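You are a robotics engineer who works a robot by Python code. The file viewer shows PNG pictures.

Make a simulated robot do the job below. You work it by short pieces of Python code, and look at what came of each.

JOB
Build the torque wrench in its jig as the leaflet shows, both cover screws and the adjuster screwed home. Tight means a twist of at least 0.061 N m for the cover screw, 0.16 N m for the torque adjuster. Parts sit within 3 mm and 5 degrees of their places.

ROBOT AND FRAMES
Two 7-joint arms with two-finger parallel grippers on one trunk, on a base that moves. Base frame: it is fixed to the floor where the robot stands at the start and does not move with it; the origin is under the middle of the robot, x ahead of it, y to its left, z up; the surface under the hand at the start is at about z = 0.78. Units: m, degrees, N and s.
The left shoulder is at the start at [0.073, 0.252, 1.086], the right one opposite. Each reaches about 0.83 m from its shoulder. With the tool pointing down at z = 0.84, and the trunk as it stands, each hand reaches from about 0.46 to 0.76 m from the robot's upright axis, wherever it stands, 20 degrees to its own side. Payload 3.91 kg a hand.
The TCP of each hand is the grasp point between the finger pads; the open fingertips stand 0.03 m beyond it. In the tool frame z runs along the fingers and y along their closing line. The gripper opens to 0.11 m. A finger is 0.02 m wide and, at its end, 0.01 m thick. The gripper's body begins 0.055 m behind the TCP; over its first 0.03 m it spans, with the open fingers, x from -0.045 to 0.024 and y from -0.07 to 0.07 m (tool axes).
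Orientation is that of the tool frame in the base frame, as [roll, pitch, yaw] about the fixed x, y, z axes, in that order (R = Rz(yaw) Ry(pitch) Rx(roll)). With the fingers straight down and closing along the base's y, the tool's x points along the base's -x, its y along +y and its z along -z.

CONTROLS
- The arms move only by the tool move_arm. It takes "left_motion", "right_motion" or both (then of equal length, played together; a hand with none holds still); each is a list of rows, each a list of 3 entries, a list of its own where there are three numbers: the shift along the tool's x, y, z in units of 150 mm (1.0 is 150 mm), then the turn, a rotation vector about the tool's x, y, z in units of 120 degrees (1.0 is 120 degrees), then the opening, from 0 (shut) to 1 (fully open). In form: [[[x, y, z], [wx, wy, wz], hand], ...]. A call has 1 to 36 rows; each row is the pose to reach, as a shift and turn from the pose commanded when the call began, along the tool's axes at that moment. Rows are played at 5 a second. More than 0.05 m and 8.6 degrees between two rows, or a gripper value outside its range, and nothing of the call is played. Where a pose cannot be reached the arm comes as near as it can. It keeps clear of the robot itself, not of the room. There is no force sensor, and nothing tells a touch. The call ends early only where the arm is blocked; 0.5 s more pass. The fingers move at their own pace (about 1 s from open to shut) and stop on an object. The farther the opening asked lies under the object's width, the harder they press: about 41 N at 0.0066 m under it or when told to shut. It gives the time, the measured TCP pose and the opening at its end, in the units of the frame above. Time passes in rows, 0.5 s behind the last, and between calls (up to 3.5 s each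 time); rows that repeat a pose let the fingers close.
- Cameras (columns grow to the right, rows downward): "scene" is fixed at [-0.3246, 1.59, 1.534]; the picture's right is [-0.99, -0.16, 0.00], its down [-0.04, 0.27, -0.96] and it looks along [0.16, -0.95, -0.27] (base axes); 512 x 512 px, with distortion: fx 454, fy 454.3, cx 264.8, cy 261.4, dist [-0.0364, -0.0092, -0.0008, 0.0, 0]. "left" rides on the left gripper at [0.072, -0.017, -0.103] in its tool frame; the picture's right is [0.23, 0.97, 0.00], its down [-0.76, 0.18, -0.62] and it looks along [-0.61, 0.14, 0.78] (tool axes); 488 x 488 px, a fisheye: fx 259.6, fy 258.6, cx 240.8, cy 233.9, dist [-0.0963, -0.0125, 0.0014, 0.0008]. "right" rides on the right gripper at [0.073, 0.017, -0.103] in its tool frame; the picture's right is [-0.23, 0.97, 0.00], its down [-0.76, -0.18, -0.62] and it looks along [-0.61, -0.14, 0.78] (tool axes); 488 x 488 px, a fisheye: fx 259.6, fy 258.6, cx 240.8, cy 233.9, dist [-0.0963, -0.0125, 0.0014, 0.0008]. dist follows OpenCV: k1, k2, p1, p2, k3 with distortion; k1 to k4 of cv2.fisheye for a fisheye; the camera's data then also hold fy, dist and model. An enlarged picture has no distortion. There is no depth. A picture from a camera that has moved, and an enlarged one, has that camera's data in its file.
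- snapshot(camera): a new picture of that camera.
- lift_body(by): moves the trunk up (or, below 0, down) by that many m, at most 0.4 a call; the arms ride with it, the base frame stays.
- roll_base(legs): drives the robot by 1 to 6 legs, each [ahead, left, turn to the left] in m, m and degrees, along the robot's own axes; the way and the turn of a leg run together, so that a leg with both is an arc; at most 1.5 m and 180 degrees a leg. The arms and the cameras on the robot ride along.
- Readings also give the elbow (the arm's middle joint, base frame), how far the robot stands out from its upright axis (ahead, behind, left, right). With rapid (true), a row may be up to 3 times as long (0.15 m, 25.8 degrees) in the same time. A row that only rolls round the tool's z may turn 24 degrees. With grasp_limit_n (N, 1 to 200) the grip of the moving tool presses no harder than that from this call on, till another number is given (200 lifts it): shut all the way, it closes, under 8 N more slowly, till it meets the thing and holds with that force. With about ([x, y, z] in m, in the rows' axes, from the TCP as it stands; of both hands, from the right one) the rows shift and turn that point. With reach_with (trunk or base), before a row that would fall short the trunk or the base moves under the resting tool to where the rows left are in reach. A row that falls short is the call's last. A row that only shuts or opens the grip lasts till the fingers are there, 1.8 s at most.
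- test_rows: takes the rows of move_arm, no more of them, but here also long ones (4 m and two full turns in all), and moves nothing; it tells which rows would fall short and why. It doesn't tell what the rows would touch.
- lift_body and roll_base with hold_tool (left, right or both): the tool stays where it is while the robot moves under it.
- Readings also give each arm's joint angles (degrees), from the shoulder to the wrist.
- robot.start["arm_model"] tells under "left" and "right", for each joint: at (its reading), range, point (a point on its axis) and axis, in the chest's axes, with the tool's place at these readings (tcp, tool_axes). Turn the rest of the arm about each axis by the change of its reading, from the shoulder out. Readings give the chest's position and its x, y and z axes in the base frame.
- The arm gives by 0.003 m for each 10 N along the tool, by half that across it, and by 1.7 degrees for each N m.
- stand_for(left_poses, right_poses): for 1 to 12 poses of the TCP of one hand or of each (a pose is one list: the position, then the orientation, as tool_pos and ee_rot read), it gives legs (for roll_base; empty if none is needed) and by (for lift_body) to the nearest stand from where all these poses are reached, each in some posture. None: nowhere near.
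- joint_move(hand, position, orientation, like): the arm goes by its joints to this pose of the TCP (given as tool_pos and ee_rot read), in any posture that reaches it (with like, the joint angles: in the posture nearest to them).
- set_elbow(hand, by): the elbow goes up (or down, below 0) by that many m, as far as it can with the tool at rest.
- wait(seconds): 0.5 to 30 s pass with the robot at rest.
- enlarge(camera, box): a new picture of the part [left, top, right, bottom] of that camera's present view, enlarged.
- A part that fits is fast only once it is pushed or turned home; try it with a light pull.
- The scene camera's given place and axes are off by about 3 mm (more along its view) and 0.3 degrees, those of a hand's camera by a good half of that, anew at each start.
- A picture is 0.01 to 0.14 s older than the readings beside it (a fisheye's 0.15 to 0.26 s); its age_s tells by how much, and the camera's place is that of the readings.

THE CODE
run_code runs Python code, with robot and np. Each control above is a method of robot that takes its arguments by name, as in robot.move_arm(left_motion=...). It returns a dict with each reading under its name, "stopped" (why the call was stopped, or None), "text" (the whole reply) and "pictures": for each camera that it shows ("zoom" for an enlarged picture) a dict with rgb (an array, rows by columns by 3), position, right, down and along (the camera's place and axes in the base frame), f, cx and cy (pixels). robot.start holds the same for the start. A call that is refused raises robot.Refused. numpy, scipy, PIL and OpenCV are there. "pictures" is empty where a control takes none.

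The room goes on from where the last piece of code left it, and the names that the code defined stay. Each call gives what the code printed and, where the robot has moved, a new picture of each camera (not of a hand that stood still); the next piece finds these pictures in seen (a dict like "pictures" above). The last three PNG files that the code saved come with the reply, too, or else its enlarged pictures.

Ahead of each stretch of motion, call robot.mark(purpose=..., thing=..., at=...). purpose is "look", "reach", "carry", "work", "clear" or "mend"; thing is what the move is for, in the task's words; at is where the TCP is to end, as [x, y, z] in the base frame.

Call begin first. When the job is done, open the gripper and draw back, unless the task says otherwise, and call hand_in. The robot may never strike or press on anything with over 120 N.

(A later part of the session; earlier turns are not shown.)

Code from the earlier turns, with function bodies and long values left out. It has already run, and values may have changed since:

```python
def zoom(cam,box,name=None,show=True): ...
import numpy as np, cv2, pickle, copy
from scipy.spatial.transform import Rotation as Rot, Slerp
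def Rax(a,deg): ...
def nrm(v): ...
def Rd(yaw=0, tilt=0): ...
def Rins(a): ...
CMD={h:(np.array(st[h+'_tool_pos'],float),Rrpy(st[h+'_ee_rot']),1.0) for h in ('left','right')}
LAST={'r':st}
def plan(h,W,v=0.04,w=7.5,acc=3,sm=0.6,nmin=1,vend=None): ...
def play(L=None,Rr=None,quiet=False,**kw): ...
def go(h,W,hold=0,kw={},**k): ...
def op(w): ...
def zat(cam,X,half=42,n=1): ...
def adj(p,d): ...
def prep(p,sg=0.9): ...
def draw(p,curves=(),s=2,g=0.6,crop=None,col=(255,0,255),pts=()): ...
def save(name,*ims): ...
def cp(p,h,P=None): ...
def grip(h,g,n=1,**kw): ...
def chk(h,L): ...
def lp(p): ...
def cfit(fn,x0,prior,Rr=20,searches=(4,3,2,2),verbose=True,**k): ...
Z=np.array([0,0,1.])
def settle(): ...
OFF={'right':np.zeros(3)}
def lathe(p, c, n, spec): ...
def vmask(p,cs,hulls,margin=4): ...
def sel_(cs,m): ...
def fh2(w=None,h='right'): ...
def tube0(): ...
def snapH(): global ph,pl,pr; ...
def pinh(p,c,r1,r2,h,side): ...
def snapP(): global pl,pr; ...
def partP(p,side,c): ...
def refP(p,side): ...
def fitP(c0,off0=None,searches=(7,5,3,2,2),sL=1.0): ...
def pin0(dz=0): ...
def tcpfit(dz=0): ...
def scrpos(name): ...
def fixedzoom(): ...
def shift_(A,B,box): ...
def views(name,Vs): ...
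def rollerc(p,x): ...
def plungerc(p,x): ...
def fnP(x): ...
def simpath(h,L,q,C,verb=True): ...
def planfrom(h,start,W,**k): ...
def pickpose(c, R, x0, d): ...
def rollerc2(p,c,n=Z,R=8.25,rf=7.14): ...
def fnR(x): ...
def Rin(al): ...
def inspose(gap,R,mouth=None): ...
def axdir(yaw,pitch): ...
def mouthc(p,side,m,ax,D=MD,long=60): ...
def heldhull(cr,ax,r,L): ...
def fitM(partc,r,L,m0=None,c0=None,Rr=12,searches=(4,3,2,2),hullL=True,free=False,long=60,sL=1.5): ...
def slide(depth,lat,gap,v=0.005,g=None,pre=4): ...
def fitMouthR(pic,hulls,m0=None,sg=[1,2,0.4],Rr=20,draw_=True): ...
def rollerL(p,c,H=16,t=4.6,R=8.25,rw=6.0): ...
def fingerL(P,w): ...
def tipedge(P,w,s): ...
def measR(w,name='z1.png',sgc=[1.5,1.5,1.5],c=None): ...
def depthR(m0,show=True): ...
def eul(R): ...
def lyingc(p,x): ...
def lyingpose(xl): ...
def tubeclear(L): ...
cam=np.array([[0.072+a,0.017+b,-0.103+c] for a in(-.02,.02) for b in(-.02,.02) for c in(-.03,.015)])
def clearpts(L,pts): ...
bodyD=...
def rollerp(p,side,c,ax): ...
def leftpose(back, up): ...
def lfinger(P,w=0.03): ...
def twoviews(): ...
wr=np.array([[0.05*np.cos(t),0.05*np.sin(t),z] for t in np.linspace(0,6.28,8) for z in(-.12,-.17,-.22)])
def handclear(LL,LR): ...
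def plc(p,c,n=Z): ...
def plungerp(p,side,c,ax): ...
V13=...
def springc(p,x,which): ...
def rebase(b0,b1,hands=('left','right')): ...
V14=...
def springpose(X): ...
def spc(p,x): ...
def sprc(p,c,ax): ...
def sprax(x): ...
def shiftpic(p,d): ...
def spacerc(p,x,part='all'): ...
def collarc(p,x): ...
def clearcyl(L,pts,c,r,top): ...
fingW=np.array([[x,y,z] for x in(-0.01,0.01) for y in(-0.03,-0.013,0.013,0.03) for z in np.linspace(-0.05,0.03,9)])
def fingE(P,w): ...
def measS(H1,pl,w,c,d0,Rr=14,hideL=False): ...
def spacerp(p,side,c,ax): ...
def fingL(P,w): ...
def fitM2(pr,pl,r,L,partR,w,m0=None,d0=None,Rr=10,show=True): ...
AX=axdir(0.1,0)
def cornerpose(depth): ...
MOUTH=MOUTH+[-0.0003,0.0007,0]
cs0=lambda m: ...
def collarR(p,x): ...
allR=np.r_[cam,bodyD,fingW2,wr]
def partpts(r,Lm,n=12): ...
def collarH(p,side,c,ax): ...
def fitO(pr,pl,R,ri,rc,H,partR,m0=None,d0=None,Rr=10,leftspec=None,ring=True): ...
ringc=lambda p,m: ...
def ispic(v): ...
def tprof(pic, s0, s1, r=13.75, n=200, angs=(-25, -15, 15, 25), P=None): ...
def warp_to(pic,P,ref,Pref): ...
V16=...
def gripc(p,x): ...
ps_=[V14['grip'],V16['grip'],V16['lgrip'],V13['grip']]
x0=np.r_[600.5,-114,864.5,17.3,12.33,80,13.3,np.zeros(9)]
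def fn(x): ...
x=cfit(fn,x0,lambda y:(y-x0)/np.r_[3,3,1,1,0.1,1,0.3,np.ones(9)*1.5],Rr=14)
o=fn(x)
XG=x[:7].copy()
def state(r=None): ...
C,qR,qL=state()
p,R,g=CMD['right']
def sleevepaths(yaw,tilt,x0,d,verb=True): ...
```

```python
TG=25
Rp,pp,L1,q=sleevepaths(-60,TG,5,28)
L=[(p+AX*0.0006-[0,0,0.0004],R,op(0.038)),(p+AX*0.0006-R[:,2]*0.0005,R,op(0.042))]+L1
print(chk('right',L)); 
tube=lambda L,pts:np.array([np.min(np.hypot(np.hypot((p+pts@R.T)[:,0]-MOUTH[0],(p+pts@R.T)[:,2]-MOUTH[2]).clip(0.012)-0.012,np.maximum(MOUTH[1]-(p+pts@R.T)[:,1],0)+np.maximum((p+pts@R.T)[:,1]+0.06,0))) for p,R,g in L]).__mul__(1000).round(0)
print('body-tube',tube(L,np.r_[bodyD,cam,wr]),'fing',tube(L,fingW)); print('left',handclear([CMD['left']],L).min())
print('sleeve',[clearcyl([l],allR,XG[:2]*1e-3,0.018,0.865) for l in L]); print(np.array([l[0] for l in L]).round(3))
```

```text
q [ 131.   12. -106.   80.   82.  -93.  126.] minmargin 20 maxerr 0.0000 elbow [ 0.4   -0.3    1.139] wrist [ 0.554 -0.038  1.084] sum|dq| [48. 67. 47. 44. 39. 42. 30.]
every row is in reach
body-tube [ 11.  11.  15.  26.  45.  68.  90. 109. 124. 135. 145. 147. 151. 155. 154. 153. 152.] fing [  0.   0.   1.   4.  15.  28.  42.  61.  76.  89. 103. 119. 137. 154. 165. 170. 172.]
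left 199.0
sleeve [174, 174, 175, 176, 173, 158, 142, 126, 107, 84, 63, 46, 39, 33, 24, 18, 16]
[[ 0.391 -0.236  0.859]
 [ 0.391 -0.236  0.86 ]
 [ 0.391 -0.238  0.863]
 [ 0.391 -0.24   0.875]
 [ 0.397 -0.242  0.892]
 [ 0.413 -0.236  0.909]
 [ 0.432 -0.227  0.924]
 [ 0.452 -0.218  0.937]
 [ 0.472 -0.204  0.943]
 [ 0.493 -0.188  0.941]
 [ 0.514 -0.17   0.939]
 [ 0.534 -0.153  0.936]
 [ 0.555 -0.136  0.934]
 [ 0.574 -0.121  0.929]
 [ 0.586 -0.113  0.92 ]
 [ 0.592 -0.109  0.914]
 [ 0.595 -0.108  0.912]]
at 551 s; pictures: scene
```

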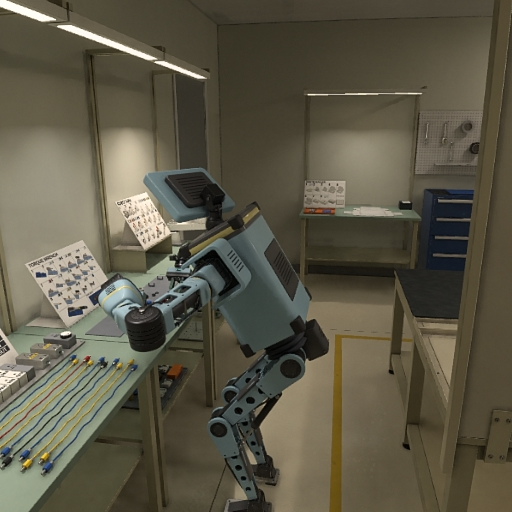

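```python
robot.mark(purpose='clear',thing='scale collar',at=[float(v) for v in L[4][0]])
grip('right',op(0.042))
robot.mark(purpose='reach',thing='grip sleeve',at=[float(v) for v in pp])
play(None,L1); settle()
a=cp(zat('right',XG[:3]*1e-3-[0,0,0.025],80,n=2),'right')
def gripH(p,side,c,ax,x=None):
    R,ri,H,rc=XG[3:7]
    return lathe(p,c,-ax,[('full',0,rc,32),('far',rc-ri,ri,70),('sil',2,R-0.2,H-6),('near',H-0.3,R-0.3,70)])
fg=[h-OFF['right'] for h in fh2()]
Mk=vmask(a,gripH(a,'right',XG[:3],-Z),fg,3)
fn=lambda x:[(a,sel_(gripH(a,'right',x,-Z),Mk))]
x=cfit(fn,XG[:3],lambda y:(y-XG[:3])/[2,2,1],Rr=14)
l=lp(zat('left',MOUTH,41,n=2))
save('a.png',draw(a,fn(x)[0][1],s=2,g=0.45),draw(l,s=2))
```

```text
right t=551.2 [ 0.3891 -0.2374  0.8583] [179.6, -50.2, 90.3] err mm [-1.6 -0.9 -1.2] deg [ 0.2  -0.26 -0.11] w 0.0424 q [ 84  78 -70 123 120 -50 115]
right t=554.7 [ 0.5944 -0.1085  0.9102] [180.0, 25.2, 120.2] err mm [-0.2 -0.7 -1.5] deg [-0.17 -0.1   0.2 ] w 0.0512 q [ 120   14  -91   80   70 -103  124]
shifts [array([8., 0.])]
fit [ 601.21 -114.04  864.56] 
 sd [0.19 0.4  0.38] medres 0.17
at 555 s; pictures: scene, right, a.png
```

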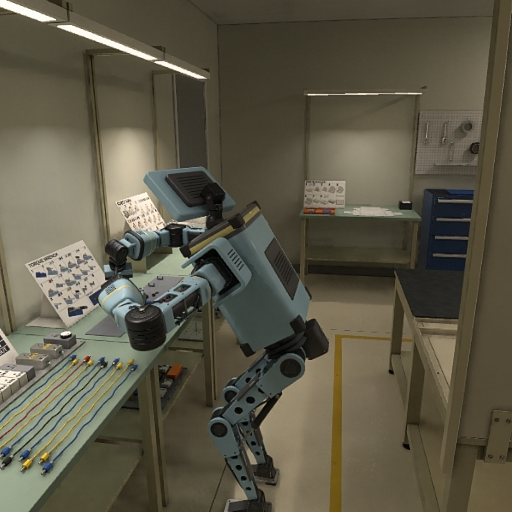

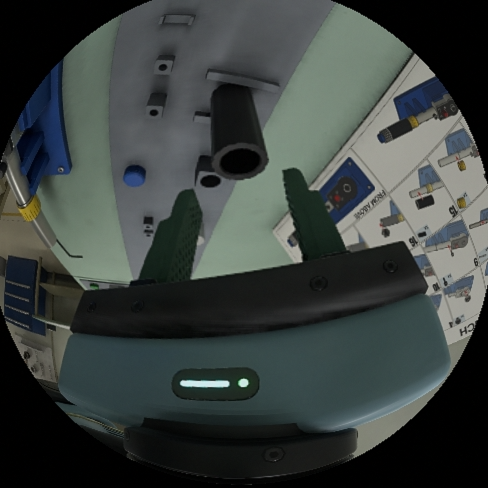

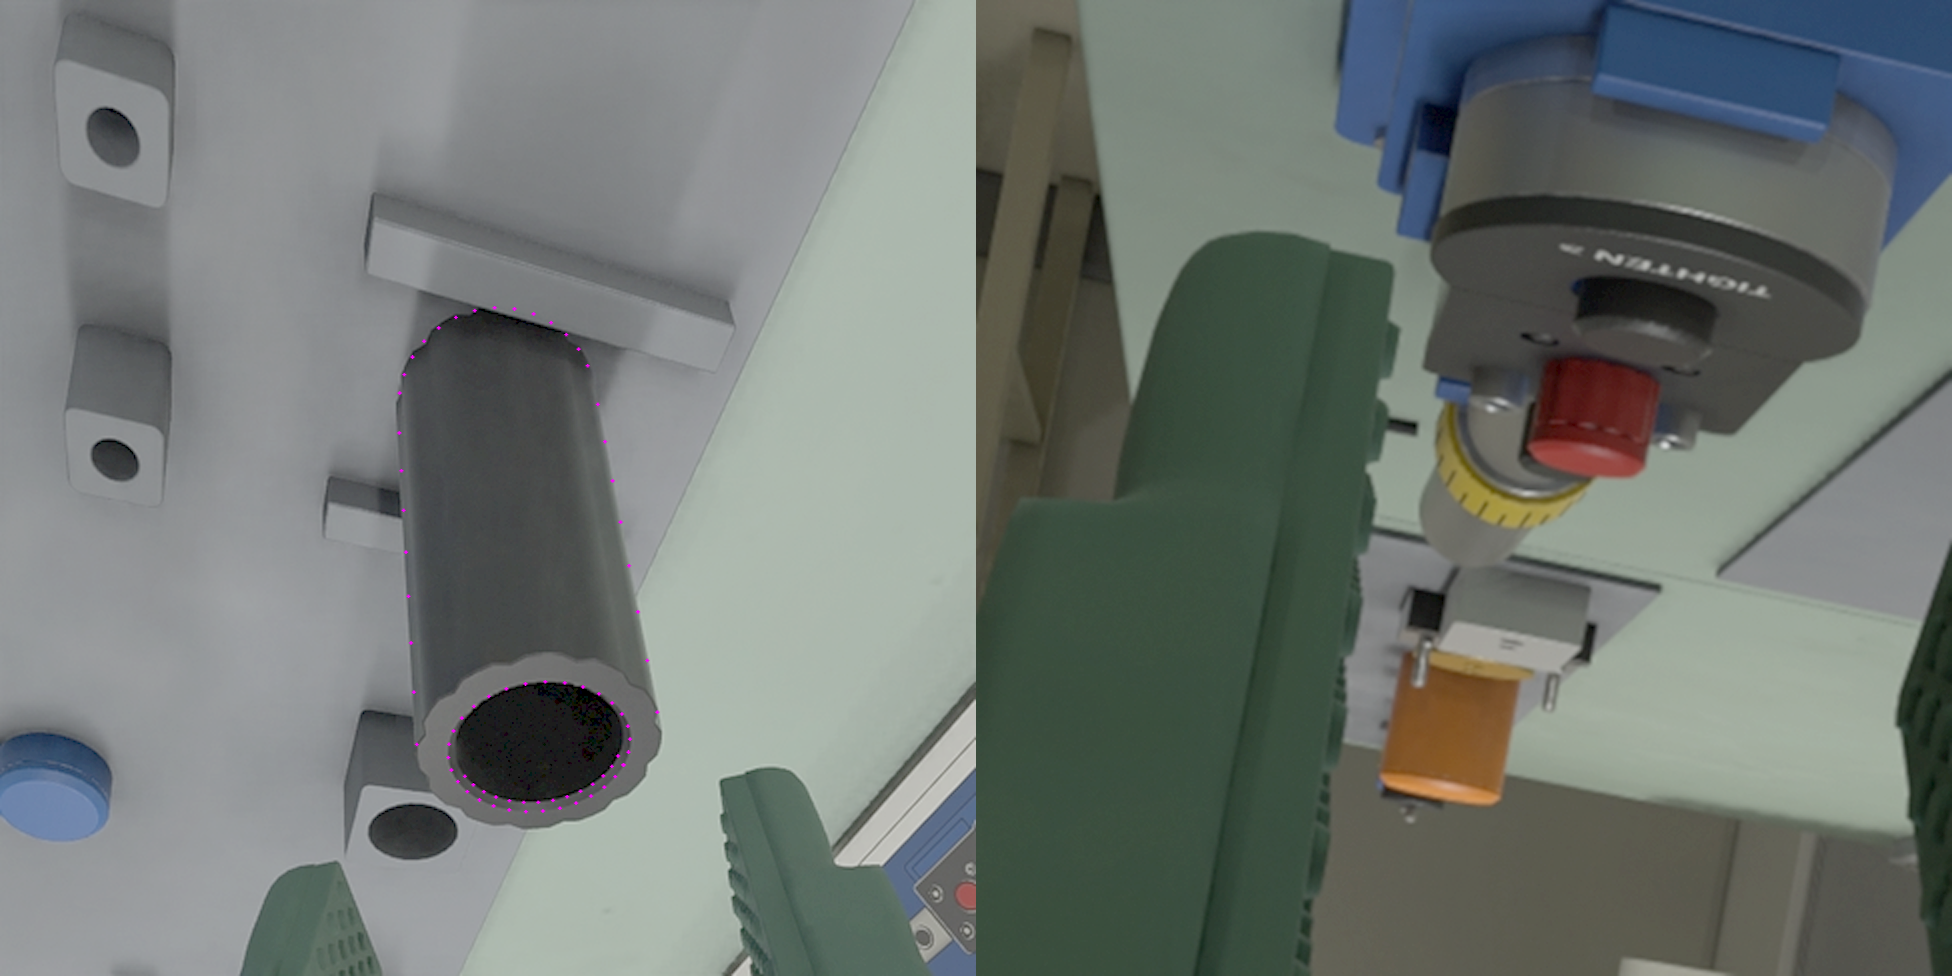

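```python
XG[:3]=x; pp=pickpose(XG[:3]*1e-3,Rp,5,28)
robot.mark(purpose='reach',thing='grip sleeve',at=[float(v) for v in pp])
p=CMD['right'][0]
go('right',[(pp+[0,0,0.03],Rp,op(0.048),0.02),(pp,Rp,op(0.044),0.015)],sm=0.3)
grip('right',0.0,grasp_limit_n=25); settle()
a=cp(zat('right',XG[:3]*1e-3-[0,0,0.03],90,n=2),'right')
fg=[h-OFF['right'] for h in fh2()]
Mk=vmask(a,gripH(a,'right',XG[:3],-Z),fg,3)
def axz(u): return nrm(np.array([np.radians(u[0]),np.radians(u[1]),-1.]))
fn=lambda x:[(a,sel_(gripH(a,'right',x[:3],axz(x[3:5])),Mk))]
x=cfit(fn,np.r_[XG[:3],0,0],lambda y:(y-np.r_[XG[:3],0,0])/[2,2,1,.5,.5],Rr=8)
print((Rp.T@(x[:3]-pp*1000)).round(2))
lf=zoom('right',[370,140,488,290])
save('a.png',draw(a,fn(x)[0][1],s=2,g=0.45),draw(lf,s=2))
```

```text
right t=556.7 [ 0.5959 -0.1059  0.8657] [-179.9, 25.3, 120.2] err mm [-1.2  1.1 -0.2] deg [-0.3  -0.07  0.16] w 0.0446 q [117  13 -94  78  67 -99 125]
right t=557.5 [ 0.5959 -0.106   0.8656] [-179.9, 25.3, 120.2] err mm [-1.2  1.  -0.3] deg [-0.3  -0.07  0.16] w 0.0343 q [117  13 -94  78  67 -99 125]
shifts [array([ 0., -1.])]
fit [ 601.58 -114.56  863.94   -0.55    0.08] 
 sd [0.19 0.37 0.22 0.17 0.2 ] medres 0.10
[-7.15  0.06  5.45]
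at 558 s; pictures: scene, right, a.png
```

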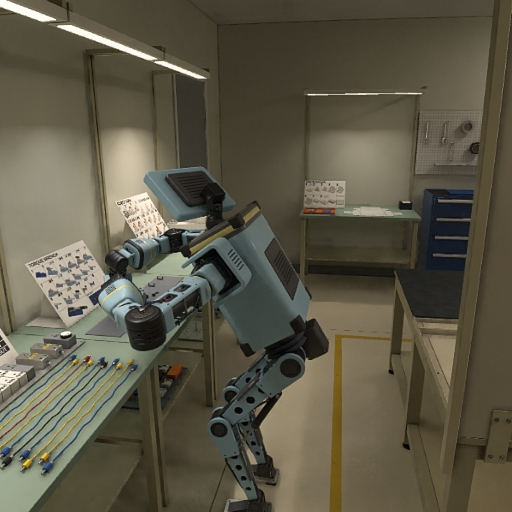

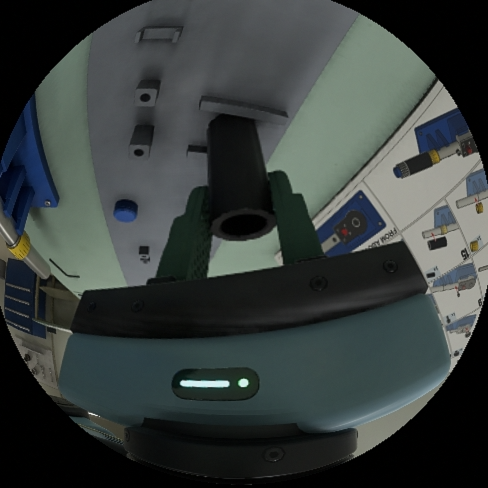

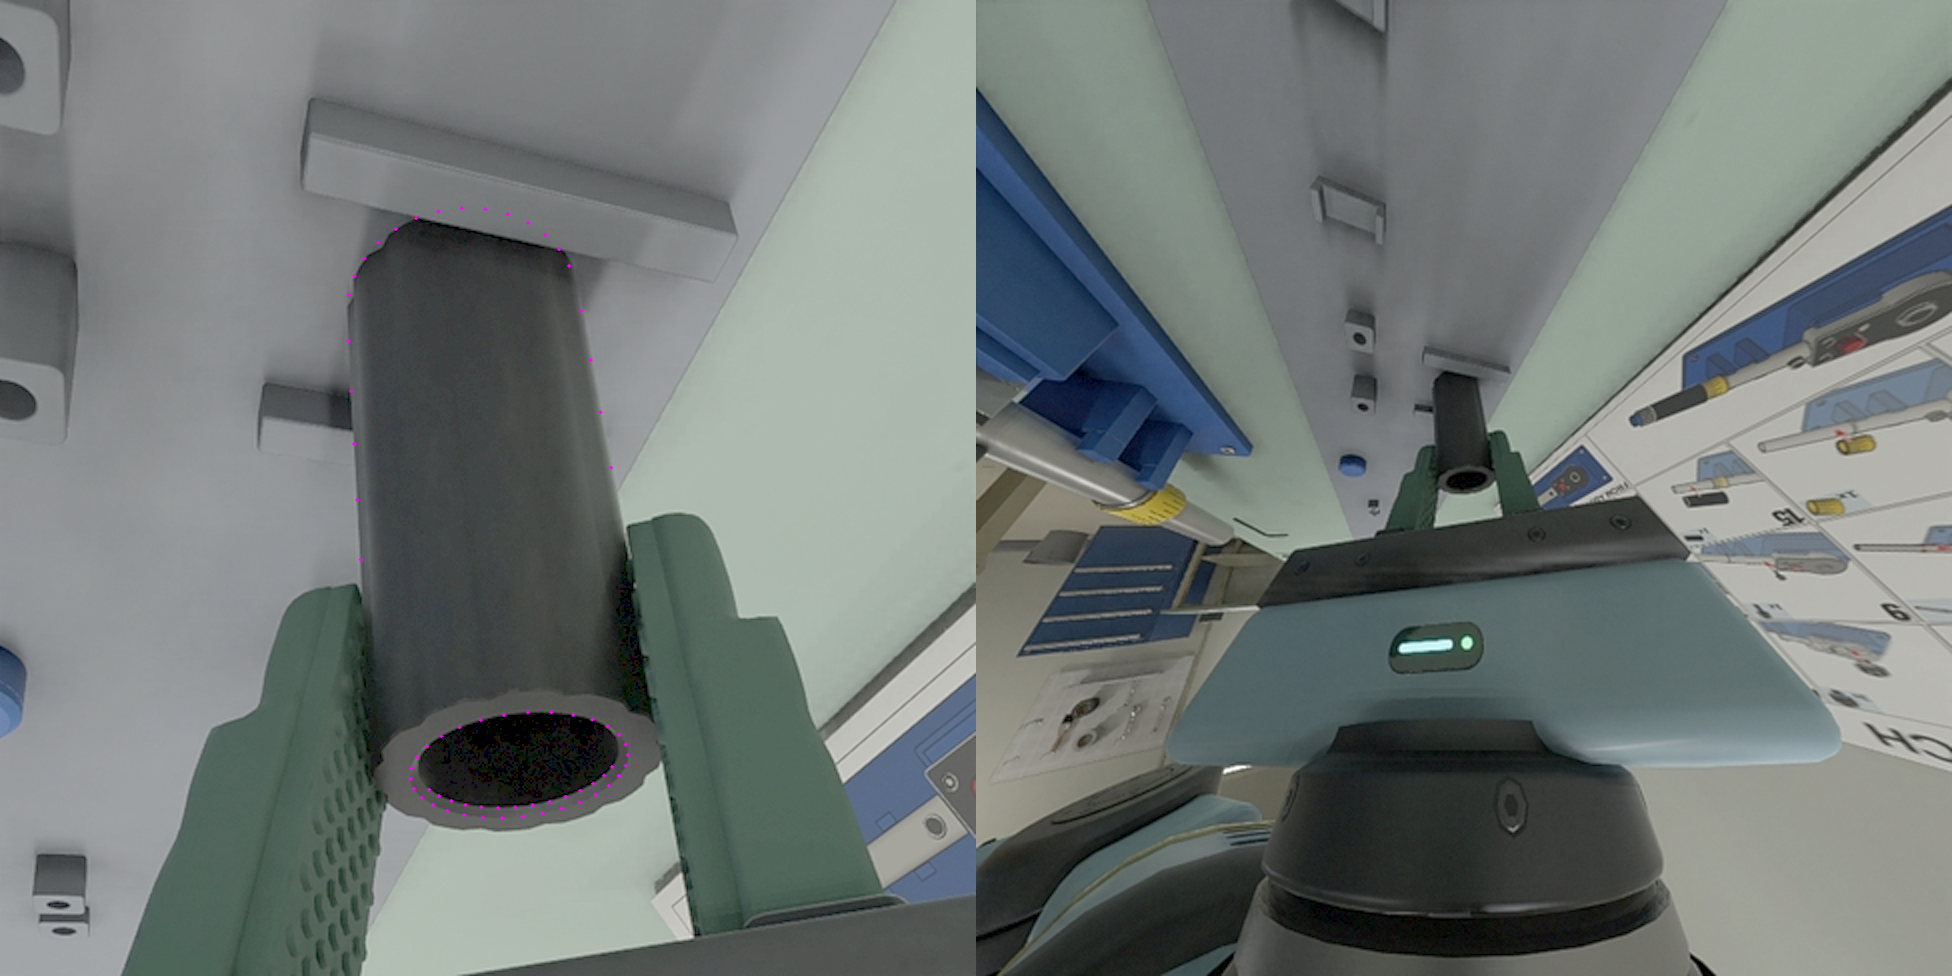

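```python
INH={'c':np.array([-7.1,0.0,5.4])*1e-3,'a':Rp.T@np.array([0,0,-1.]),'L':80.0}
Rg=Rax(Z,.1)@Rins(TG); pe=inspose(12,Rg); print(pe)
Rm=Slerp([0,1],Rot.from_matrix([Rp,Rg]))
W=[(pp+[0,0,0.03],Rp,None,0.025),(np.array([0.565,-0.19,0.93]),Rm(0.2).as_matrix(),None),(np.array([0.47,-0.39,0.90]),Rm(0.8).as_matrix(),None),(pe+[0.012,-0.022,0.008],Rg,None,0.03),(pe,Rg,None,0.012)]
L=plan('right',W,w=8)
print(len(L),chk('right',L)); C,qR,qL=state(); simpath('right',L,qR,C)
PP=partpts(18,80)
print('part-tube',tube(L,PP)); print('hand-tube',tube(L,allR).min())
print('part low',np.array([(p+PP@R.T)[:,2].min() for p,R,g in L]).round(3))
for nm,c,r_,t in [('gear',[0.605,-0.203],0.025,0.815),('adj',[0.605,-0.324],0.019,0.825),('pin',[0.538,-0.125],0.01,0.808),('cap',[0.522,-0.228],0.015,0.796)]: print(nm,clearcyl(L,PP,c,r_,t))
```

```text
[ 0.3914 -0.4026  0.848 ]
19 every row is in reach
  q [ 62.  86. -56.  95. 154. -73.  71.] minmargin 10 maxerr 0.0000 elbow [ 0.112 -0.588  1.057] wrist [ 0.392 -0.575  0.928] sum|dq| [74. 73. 48. 38. 84. 26. 58.]
part-tube [180. 180. 174. 160. 144. 130. 115. 101.  87.  74.  63.  51.  36.  26.  29.  26.  19.  15.  13.]
hand-tube 63.0
part low [0.788 0.8   0.815 0.829 0.839 0.841 0.839 0.838 0.839 0.841 0.844 0.847 0.844 0.838 0.831 0.827 0.824 0.822 0.821]
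gear 24
adj 85
pin 30
cap 42
at 558 s; pictures: scene
```

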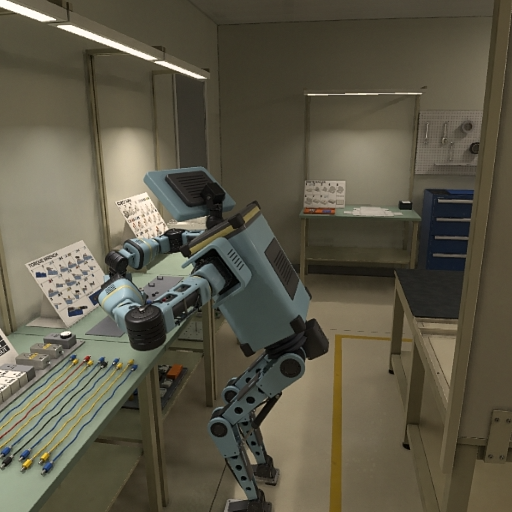

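```python
print(((np.array([l[0] for l in L[:4]])-pp)*1000).round(1))
robot.mark(purpose='carry',thing='grip sleeve',at=[float(v) for v in inspose(-81.5,Rg)])
play(None,L); settle()
pr=zat('right',MOUTH-AX*0.03,90,n=2); pl=zat('left',MOUTH,41,n=4)
a=cp(pr,'right'); l=adj(lp(pl),[2.1,0.9,0,0,0,0])
P=CMD['right'][:2]; c0=(P[0]+P[1]@INH['c'])*1000; ax=P[1]@INH['a']
save('a.png',draw(a,mouthc(a,'right',MOUTH*1000,AX)+gripH(a,'right',c0,ax),s=2,g=0.5),draw(l,mouthc(l,'left',MOUTH*1000,AX)+lathe(l,c0,-ax,[('near',0.3,17.6,55),('near',79.7,17.6,80),('near',79,12.3,75)]),s=6,g=0.45,crop=(MOUTH-AX*0.01,80)))
```

```text
[[ -0.1  -0.3   4. ]
 [ -0.8  -2.1  15.7]
 [ -5.4 -13.9  32.6]
 [-17.  -43.8  47.8]]
right t=562.1 [ 0.3901 -0.4023  0.8471] [179.5, -64.9, 90.8] err mm [-1.3  0.3 -0.9] deg [-0.1  -0.21  0.25] w 0.0343 q [ 75  86 -70  95 155 -72  69]
at 563 s; pictures: scene, right, a.png
```

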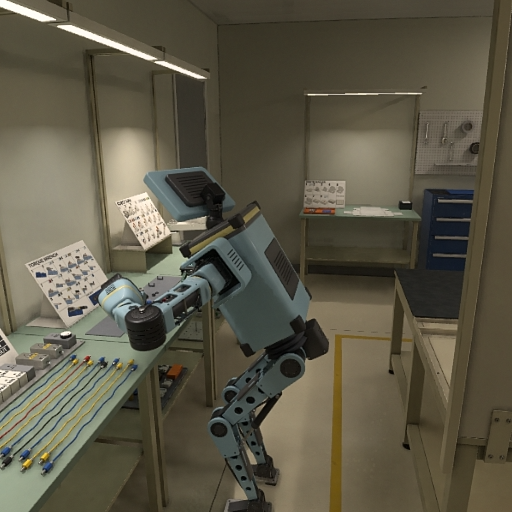

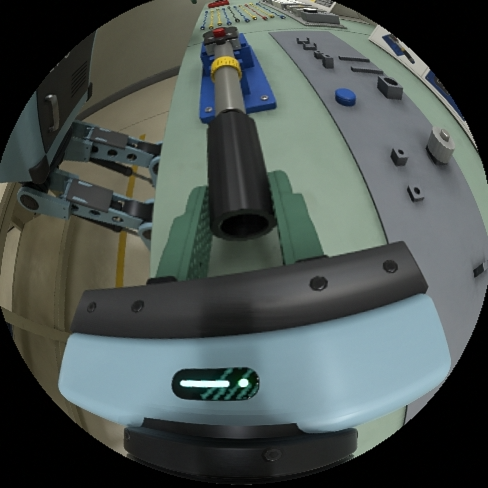

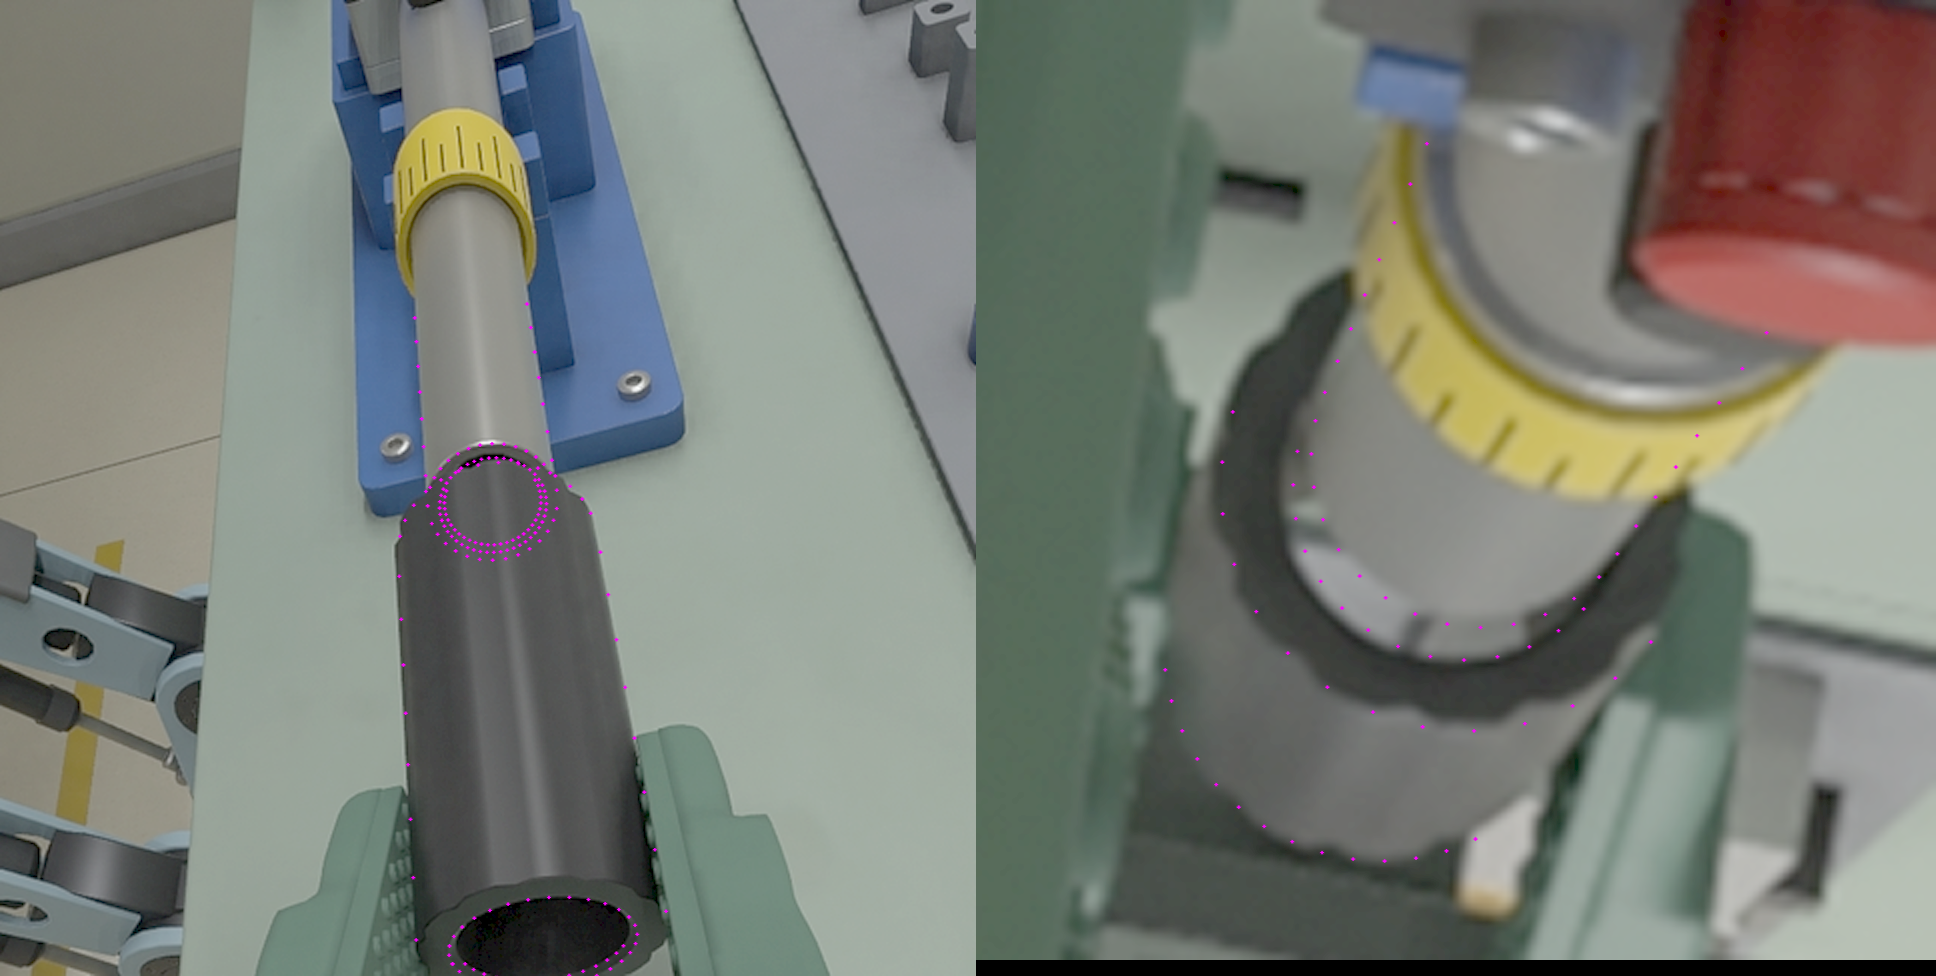

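```python
def fitG(pr,pl,m0,d0,Rr=2):
    P=CMD['right'][:2]; a=cp(pr,'right'); a['_g']=prep(pr); l0=lp(pl); l0['_g']=prep(pl)
    c0=(P[0]+P[1]@INH['c'])*1000; ax=P[1]@INH['a']; H=80
    fg=[h-OFF['right'] for h in fh2()]
    mc=lambda p,m,at: lathe(p,m,-at,[('near',0.7,11.93,45),('sil',2,11.93,75),('near',81.5,15.4,70),('near',1,8.88,25)])
    M1=vmask(a,mc(a,m0,AX),fg+heldhull(c0,ax,17.5,H),3); M2=vmask(a,gripH(a,'right',c0,ax),fg,2)
    def fn(x):
        at=axdir(*x[3:5]); l=adj(l0,np.r_[x[8:10],0,0,0,0]); ag=axdir(*x[10:12])
        return [(a,sel_(mc(a,x[:3],at),M1)),(a,sel_(gripH(a,'right',x[5:8],ag),M2)),(l,lathe(l,x[:3],-at,[('near',0.7,11.93,70),('sil',2,11.93,25),('near',81.7,15.4,50)])),(l,lathe(l,x[5:8],-ag,[('near',0.3,17.6,55),('near',79.7,17.5,80),('near',79,12.3,75)]))]
    x0=np.r_[m0,0.1,0,c0,d0,0.1,0]
    x=cfit(fn,x0,lambda y:np.r_[(y-x0)[:5]/[2,2,2,.5,.5],P[1].T@(y-x0)[5:8]/[.4,.2,.4],(y-x0)[8:10]/2,(y-x0)[10:]/1],Rr=Rr,searches=(3,2,2),verbose=False); o=fn(x)
    save('z1.png',draw(a,o[0][1]+o[1][1],s=2,g=0.5),draw(o[2][0],o[2][1]+o[3][1],s=6,g=0.45,crop=(x[:3]*1e-3-AX*0.01,80)))
    at=axdir(*x[3:5]); ag=axdir(*x[10:12]); d=x[:3]-(x[5:8]+ag*H); gap=d@at; lat=d-at*gap; d2=x[:3]-x[5:8]; lat2=d2-at*(d2@at)
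    print('mouth',x[:3].round(2),x[3:5].round(2),'inhand',(P[1].T@(x[5:8]-P[0]*1000)).round(2),x[10:].round(2),'dL',x[8:10].round(2),'gap %.2f'%gap,'lat',lat.round(2),'rear',lat2.round(2)); return x,gap,lat
xx,gap,lat=fitG(pr,pl,MOUTH*1000+[-0.3,1.5,0],[2.1,0.9],Rr=3)
```

```text
mouth [ 391.21 -308.42  839.1 ] [-0.35  0.57] inhand [-6.96  0.01  5.28] [0.45 0.21] dL [2.33 1.42] gap 12.32 lat [ 0.4   0.01 -0.8 ] rear [-0.71  0.02 -1.29]
at 563 s; pictures: z1.png
```

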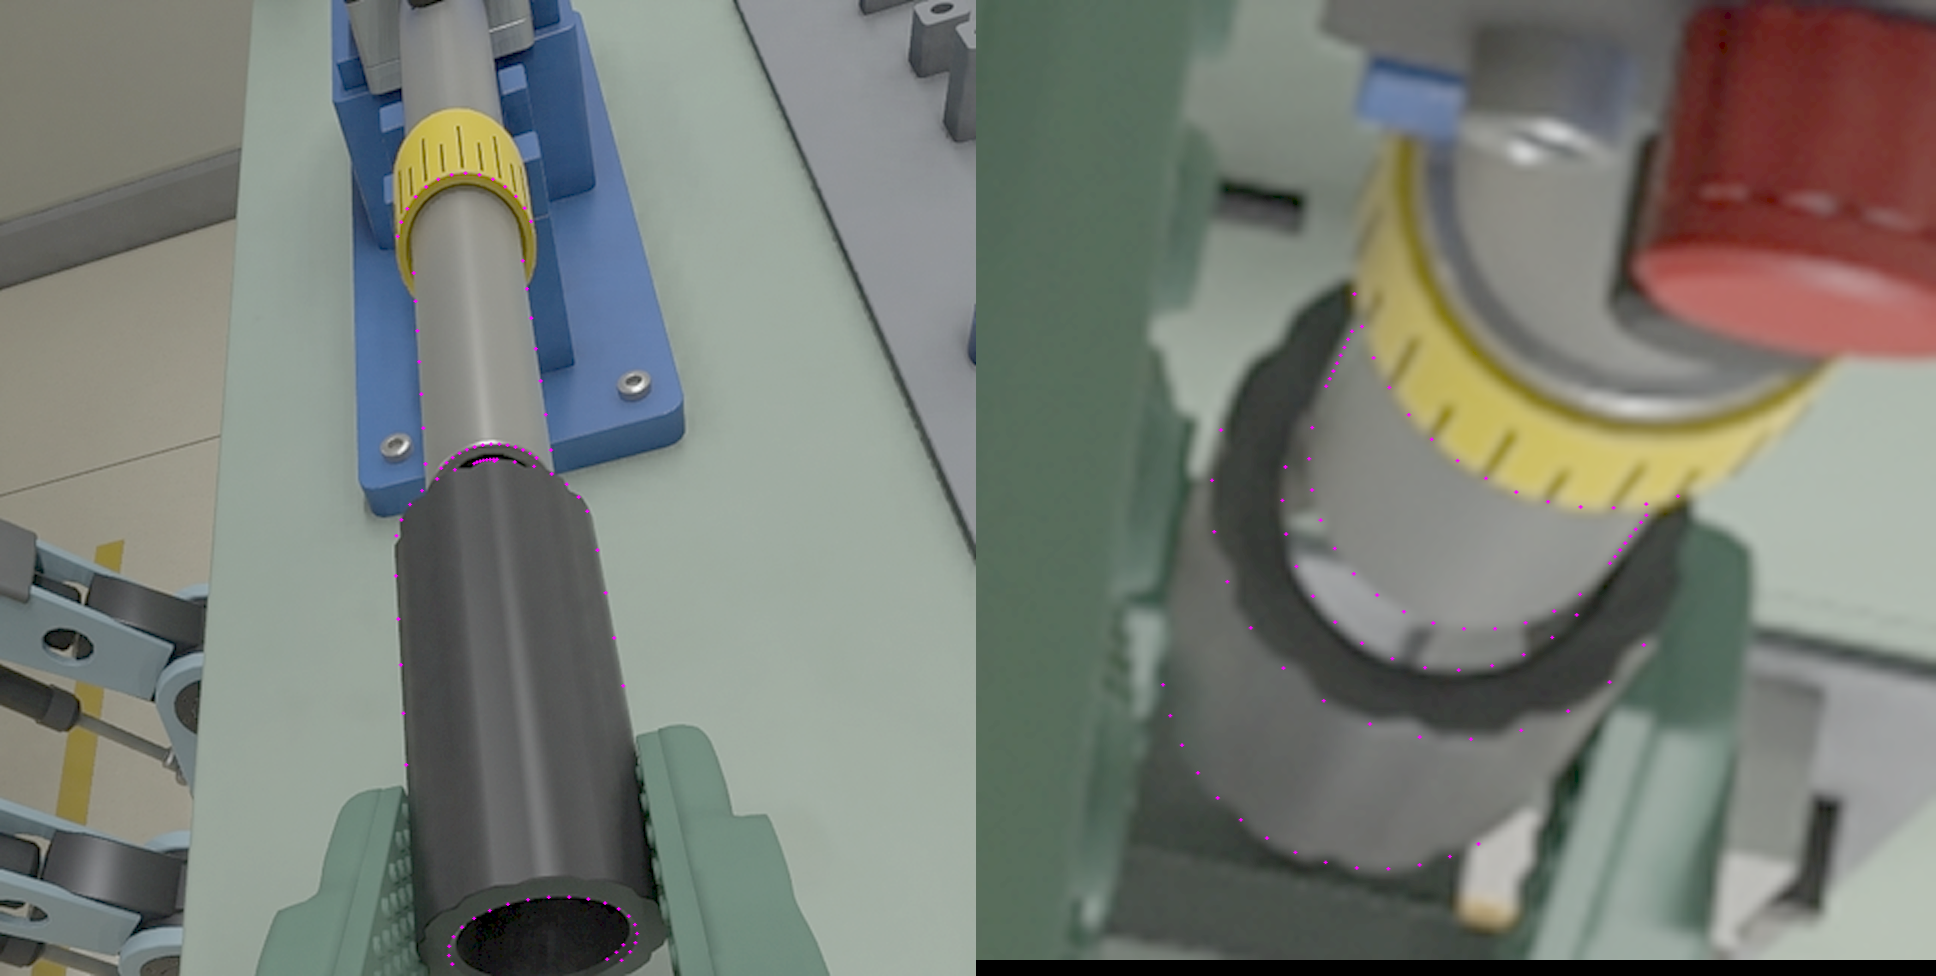

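```python
p,R,g=CMD['right']; fr=INH['c']+INH['a']*0.08
R2=Rax(Z,-0.7)@Rax([1,0,0],0.25)@R; p2=p+R@fr-R2@fr+np.array([0.35,0,-0.75])*1e-3
AX2=axdir(0,0.05); pG0=p2+AX2*gap*1e-3
go('right',[(p2+AX2*0.007,R2,None,0.004),(pG0+AX2*0.006,R2,None,0.004),(pG0+AX2*0.04,R2,None,0.009)],sm=0.3); settle()
pl0=pl
pr=zat('right',MOUTH+AX*0.02,90,n=2); pl=zat('left',MOUTH,41,n=4)
a=cp(pr,'right'); l=adj(lp(pl),np.r_[xx[8:10],0,0,0,0]); l_0=adj(lp(pl0),np.r_[xx[8:10],0,0,0,0])
P=CMD['right'][:2]; c0=(P[0]+P[1]@INH['c'])*1000; ax=P[1]@INH['a']
colc=lambda p:lathe(p,xx[:3],-axdir(*xx[3:5]),[('near',81.6,15.4,70)])
save('a.png',draw(a,colc(a)+gripH(a,'right',c0,ax),s=2,g=0.5),draw(l,colc(l),s=3,crop=(MOUTH+AX*0.02,80)),draw(l_0,colc(l_0),s=3,crop=(MOUTH+AX*0.02,80)))
```

```text
right t=565.3 [ 0.3893 -0.3504  0.8467] [179.7, -65.4, 89.4] err mm [-1.4 -0.1 -0.3] deg [ 0.15 -0.13 -0.27] w 0.0344 q [ 74  86 -70 104 154 -62  74]
at 566 s; pictures: scene, right, a.png
```

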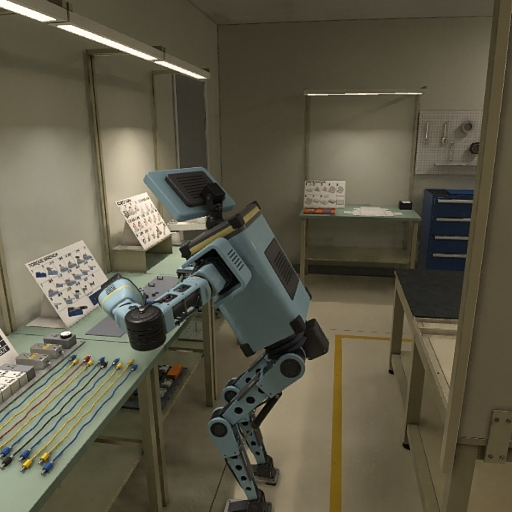

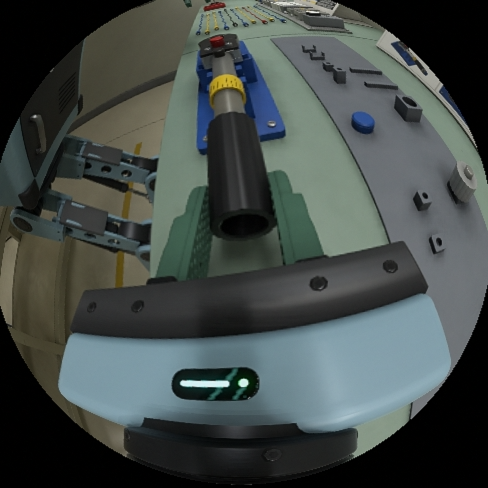

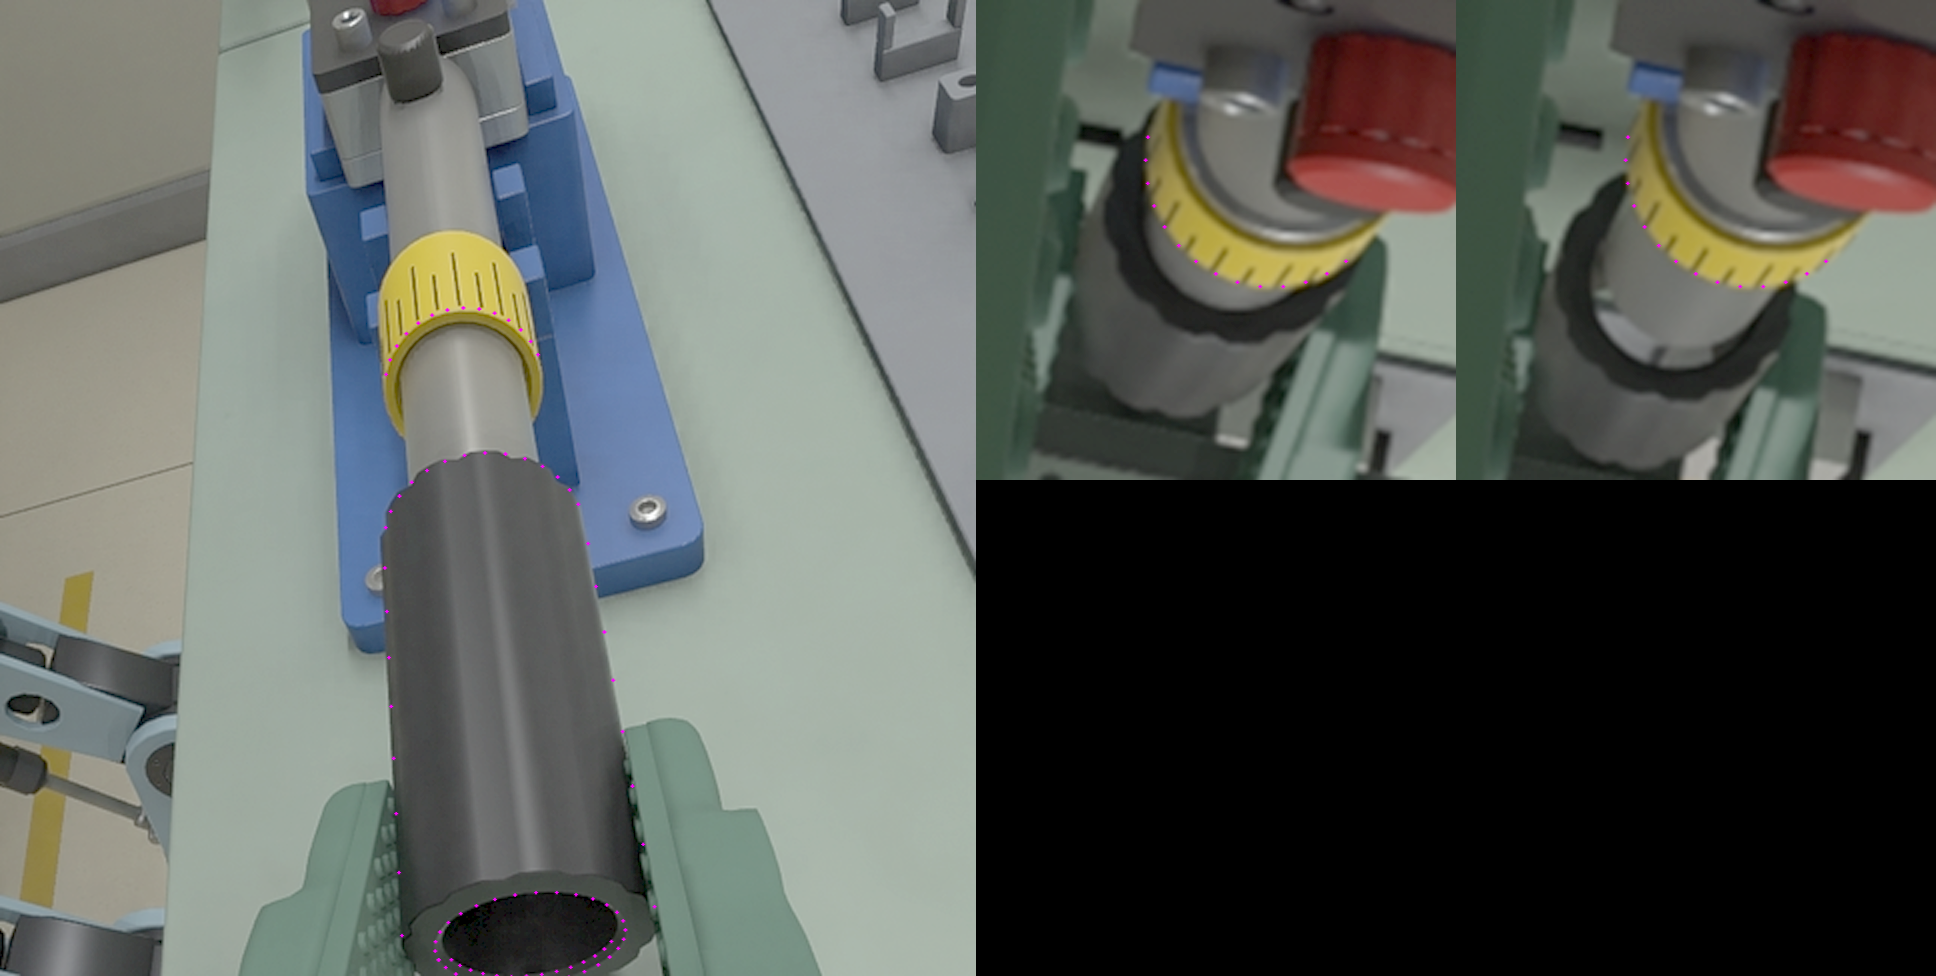

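```python
pG=pG0+AX2*0.0815
robot.mark(purpose='work',thing='grip sleeve',at=[float(v) for v in pG])
go('right',[(pG-AX2*0.005,R2,None,0.009),(pG,R2,None,0.004),(pG+AX2*0.0045-[0,0,0.0008],R2,None,0.002)],sm=0.2); settle()
pr=zat('right',MOUTH+AX*0.04,90,n=2); pl=zat('left',MOUTH,41,n=4)
a=cp(pr,'right'); l=adj(lp(pl),np.r_[xx[8:10],0,0,0,0])
prA=zat('right',MOUTH+AX*0.09,42,n=3); PA=CMD['right'][:2]; prA2=zat('right',MOUTH,42,n=3)
save('a.png',draw(a,s=2,g=0.5),draw(l,colc(l),s=6,crop=(MOUTH+AX*0.02,80)))
save('z1.png',draw(prA,s=2,g=0.5),draw(prA2,s=2,g=0.5))
```

```text
right t=568.1 [ 0.3898 -0.3089  0.8465] [179.6, -65.4, 89.8] err mm [-0.9 -4.6  0.3] deg [ 0.15 -0.17  0.04] w 0.0344 q [ 74  83 -69 109 150 -56  79]
at 569 s; pictures: scene, right, a.png, z1.png
```

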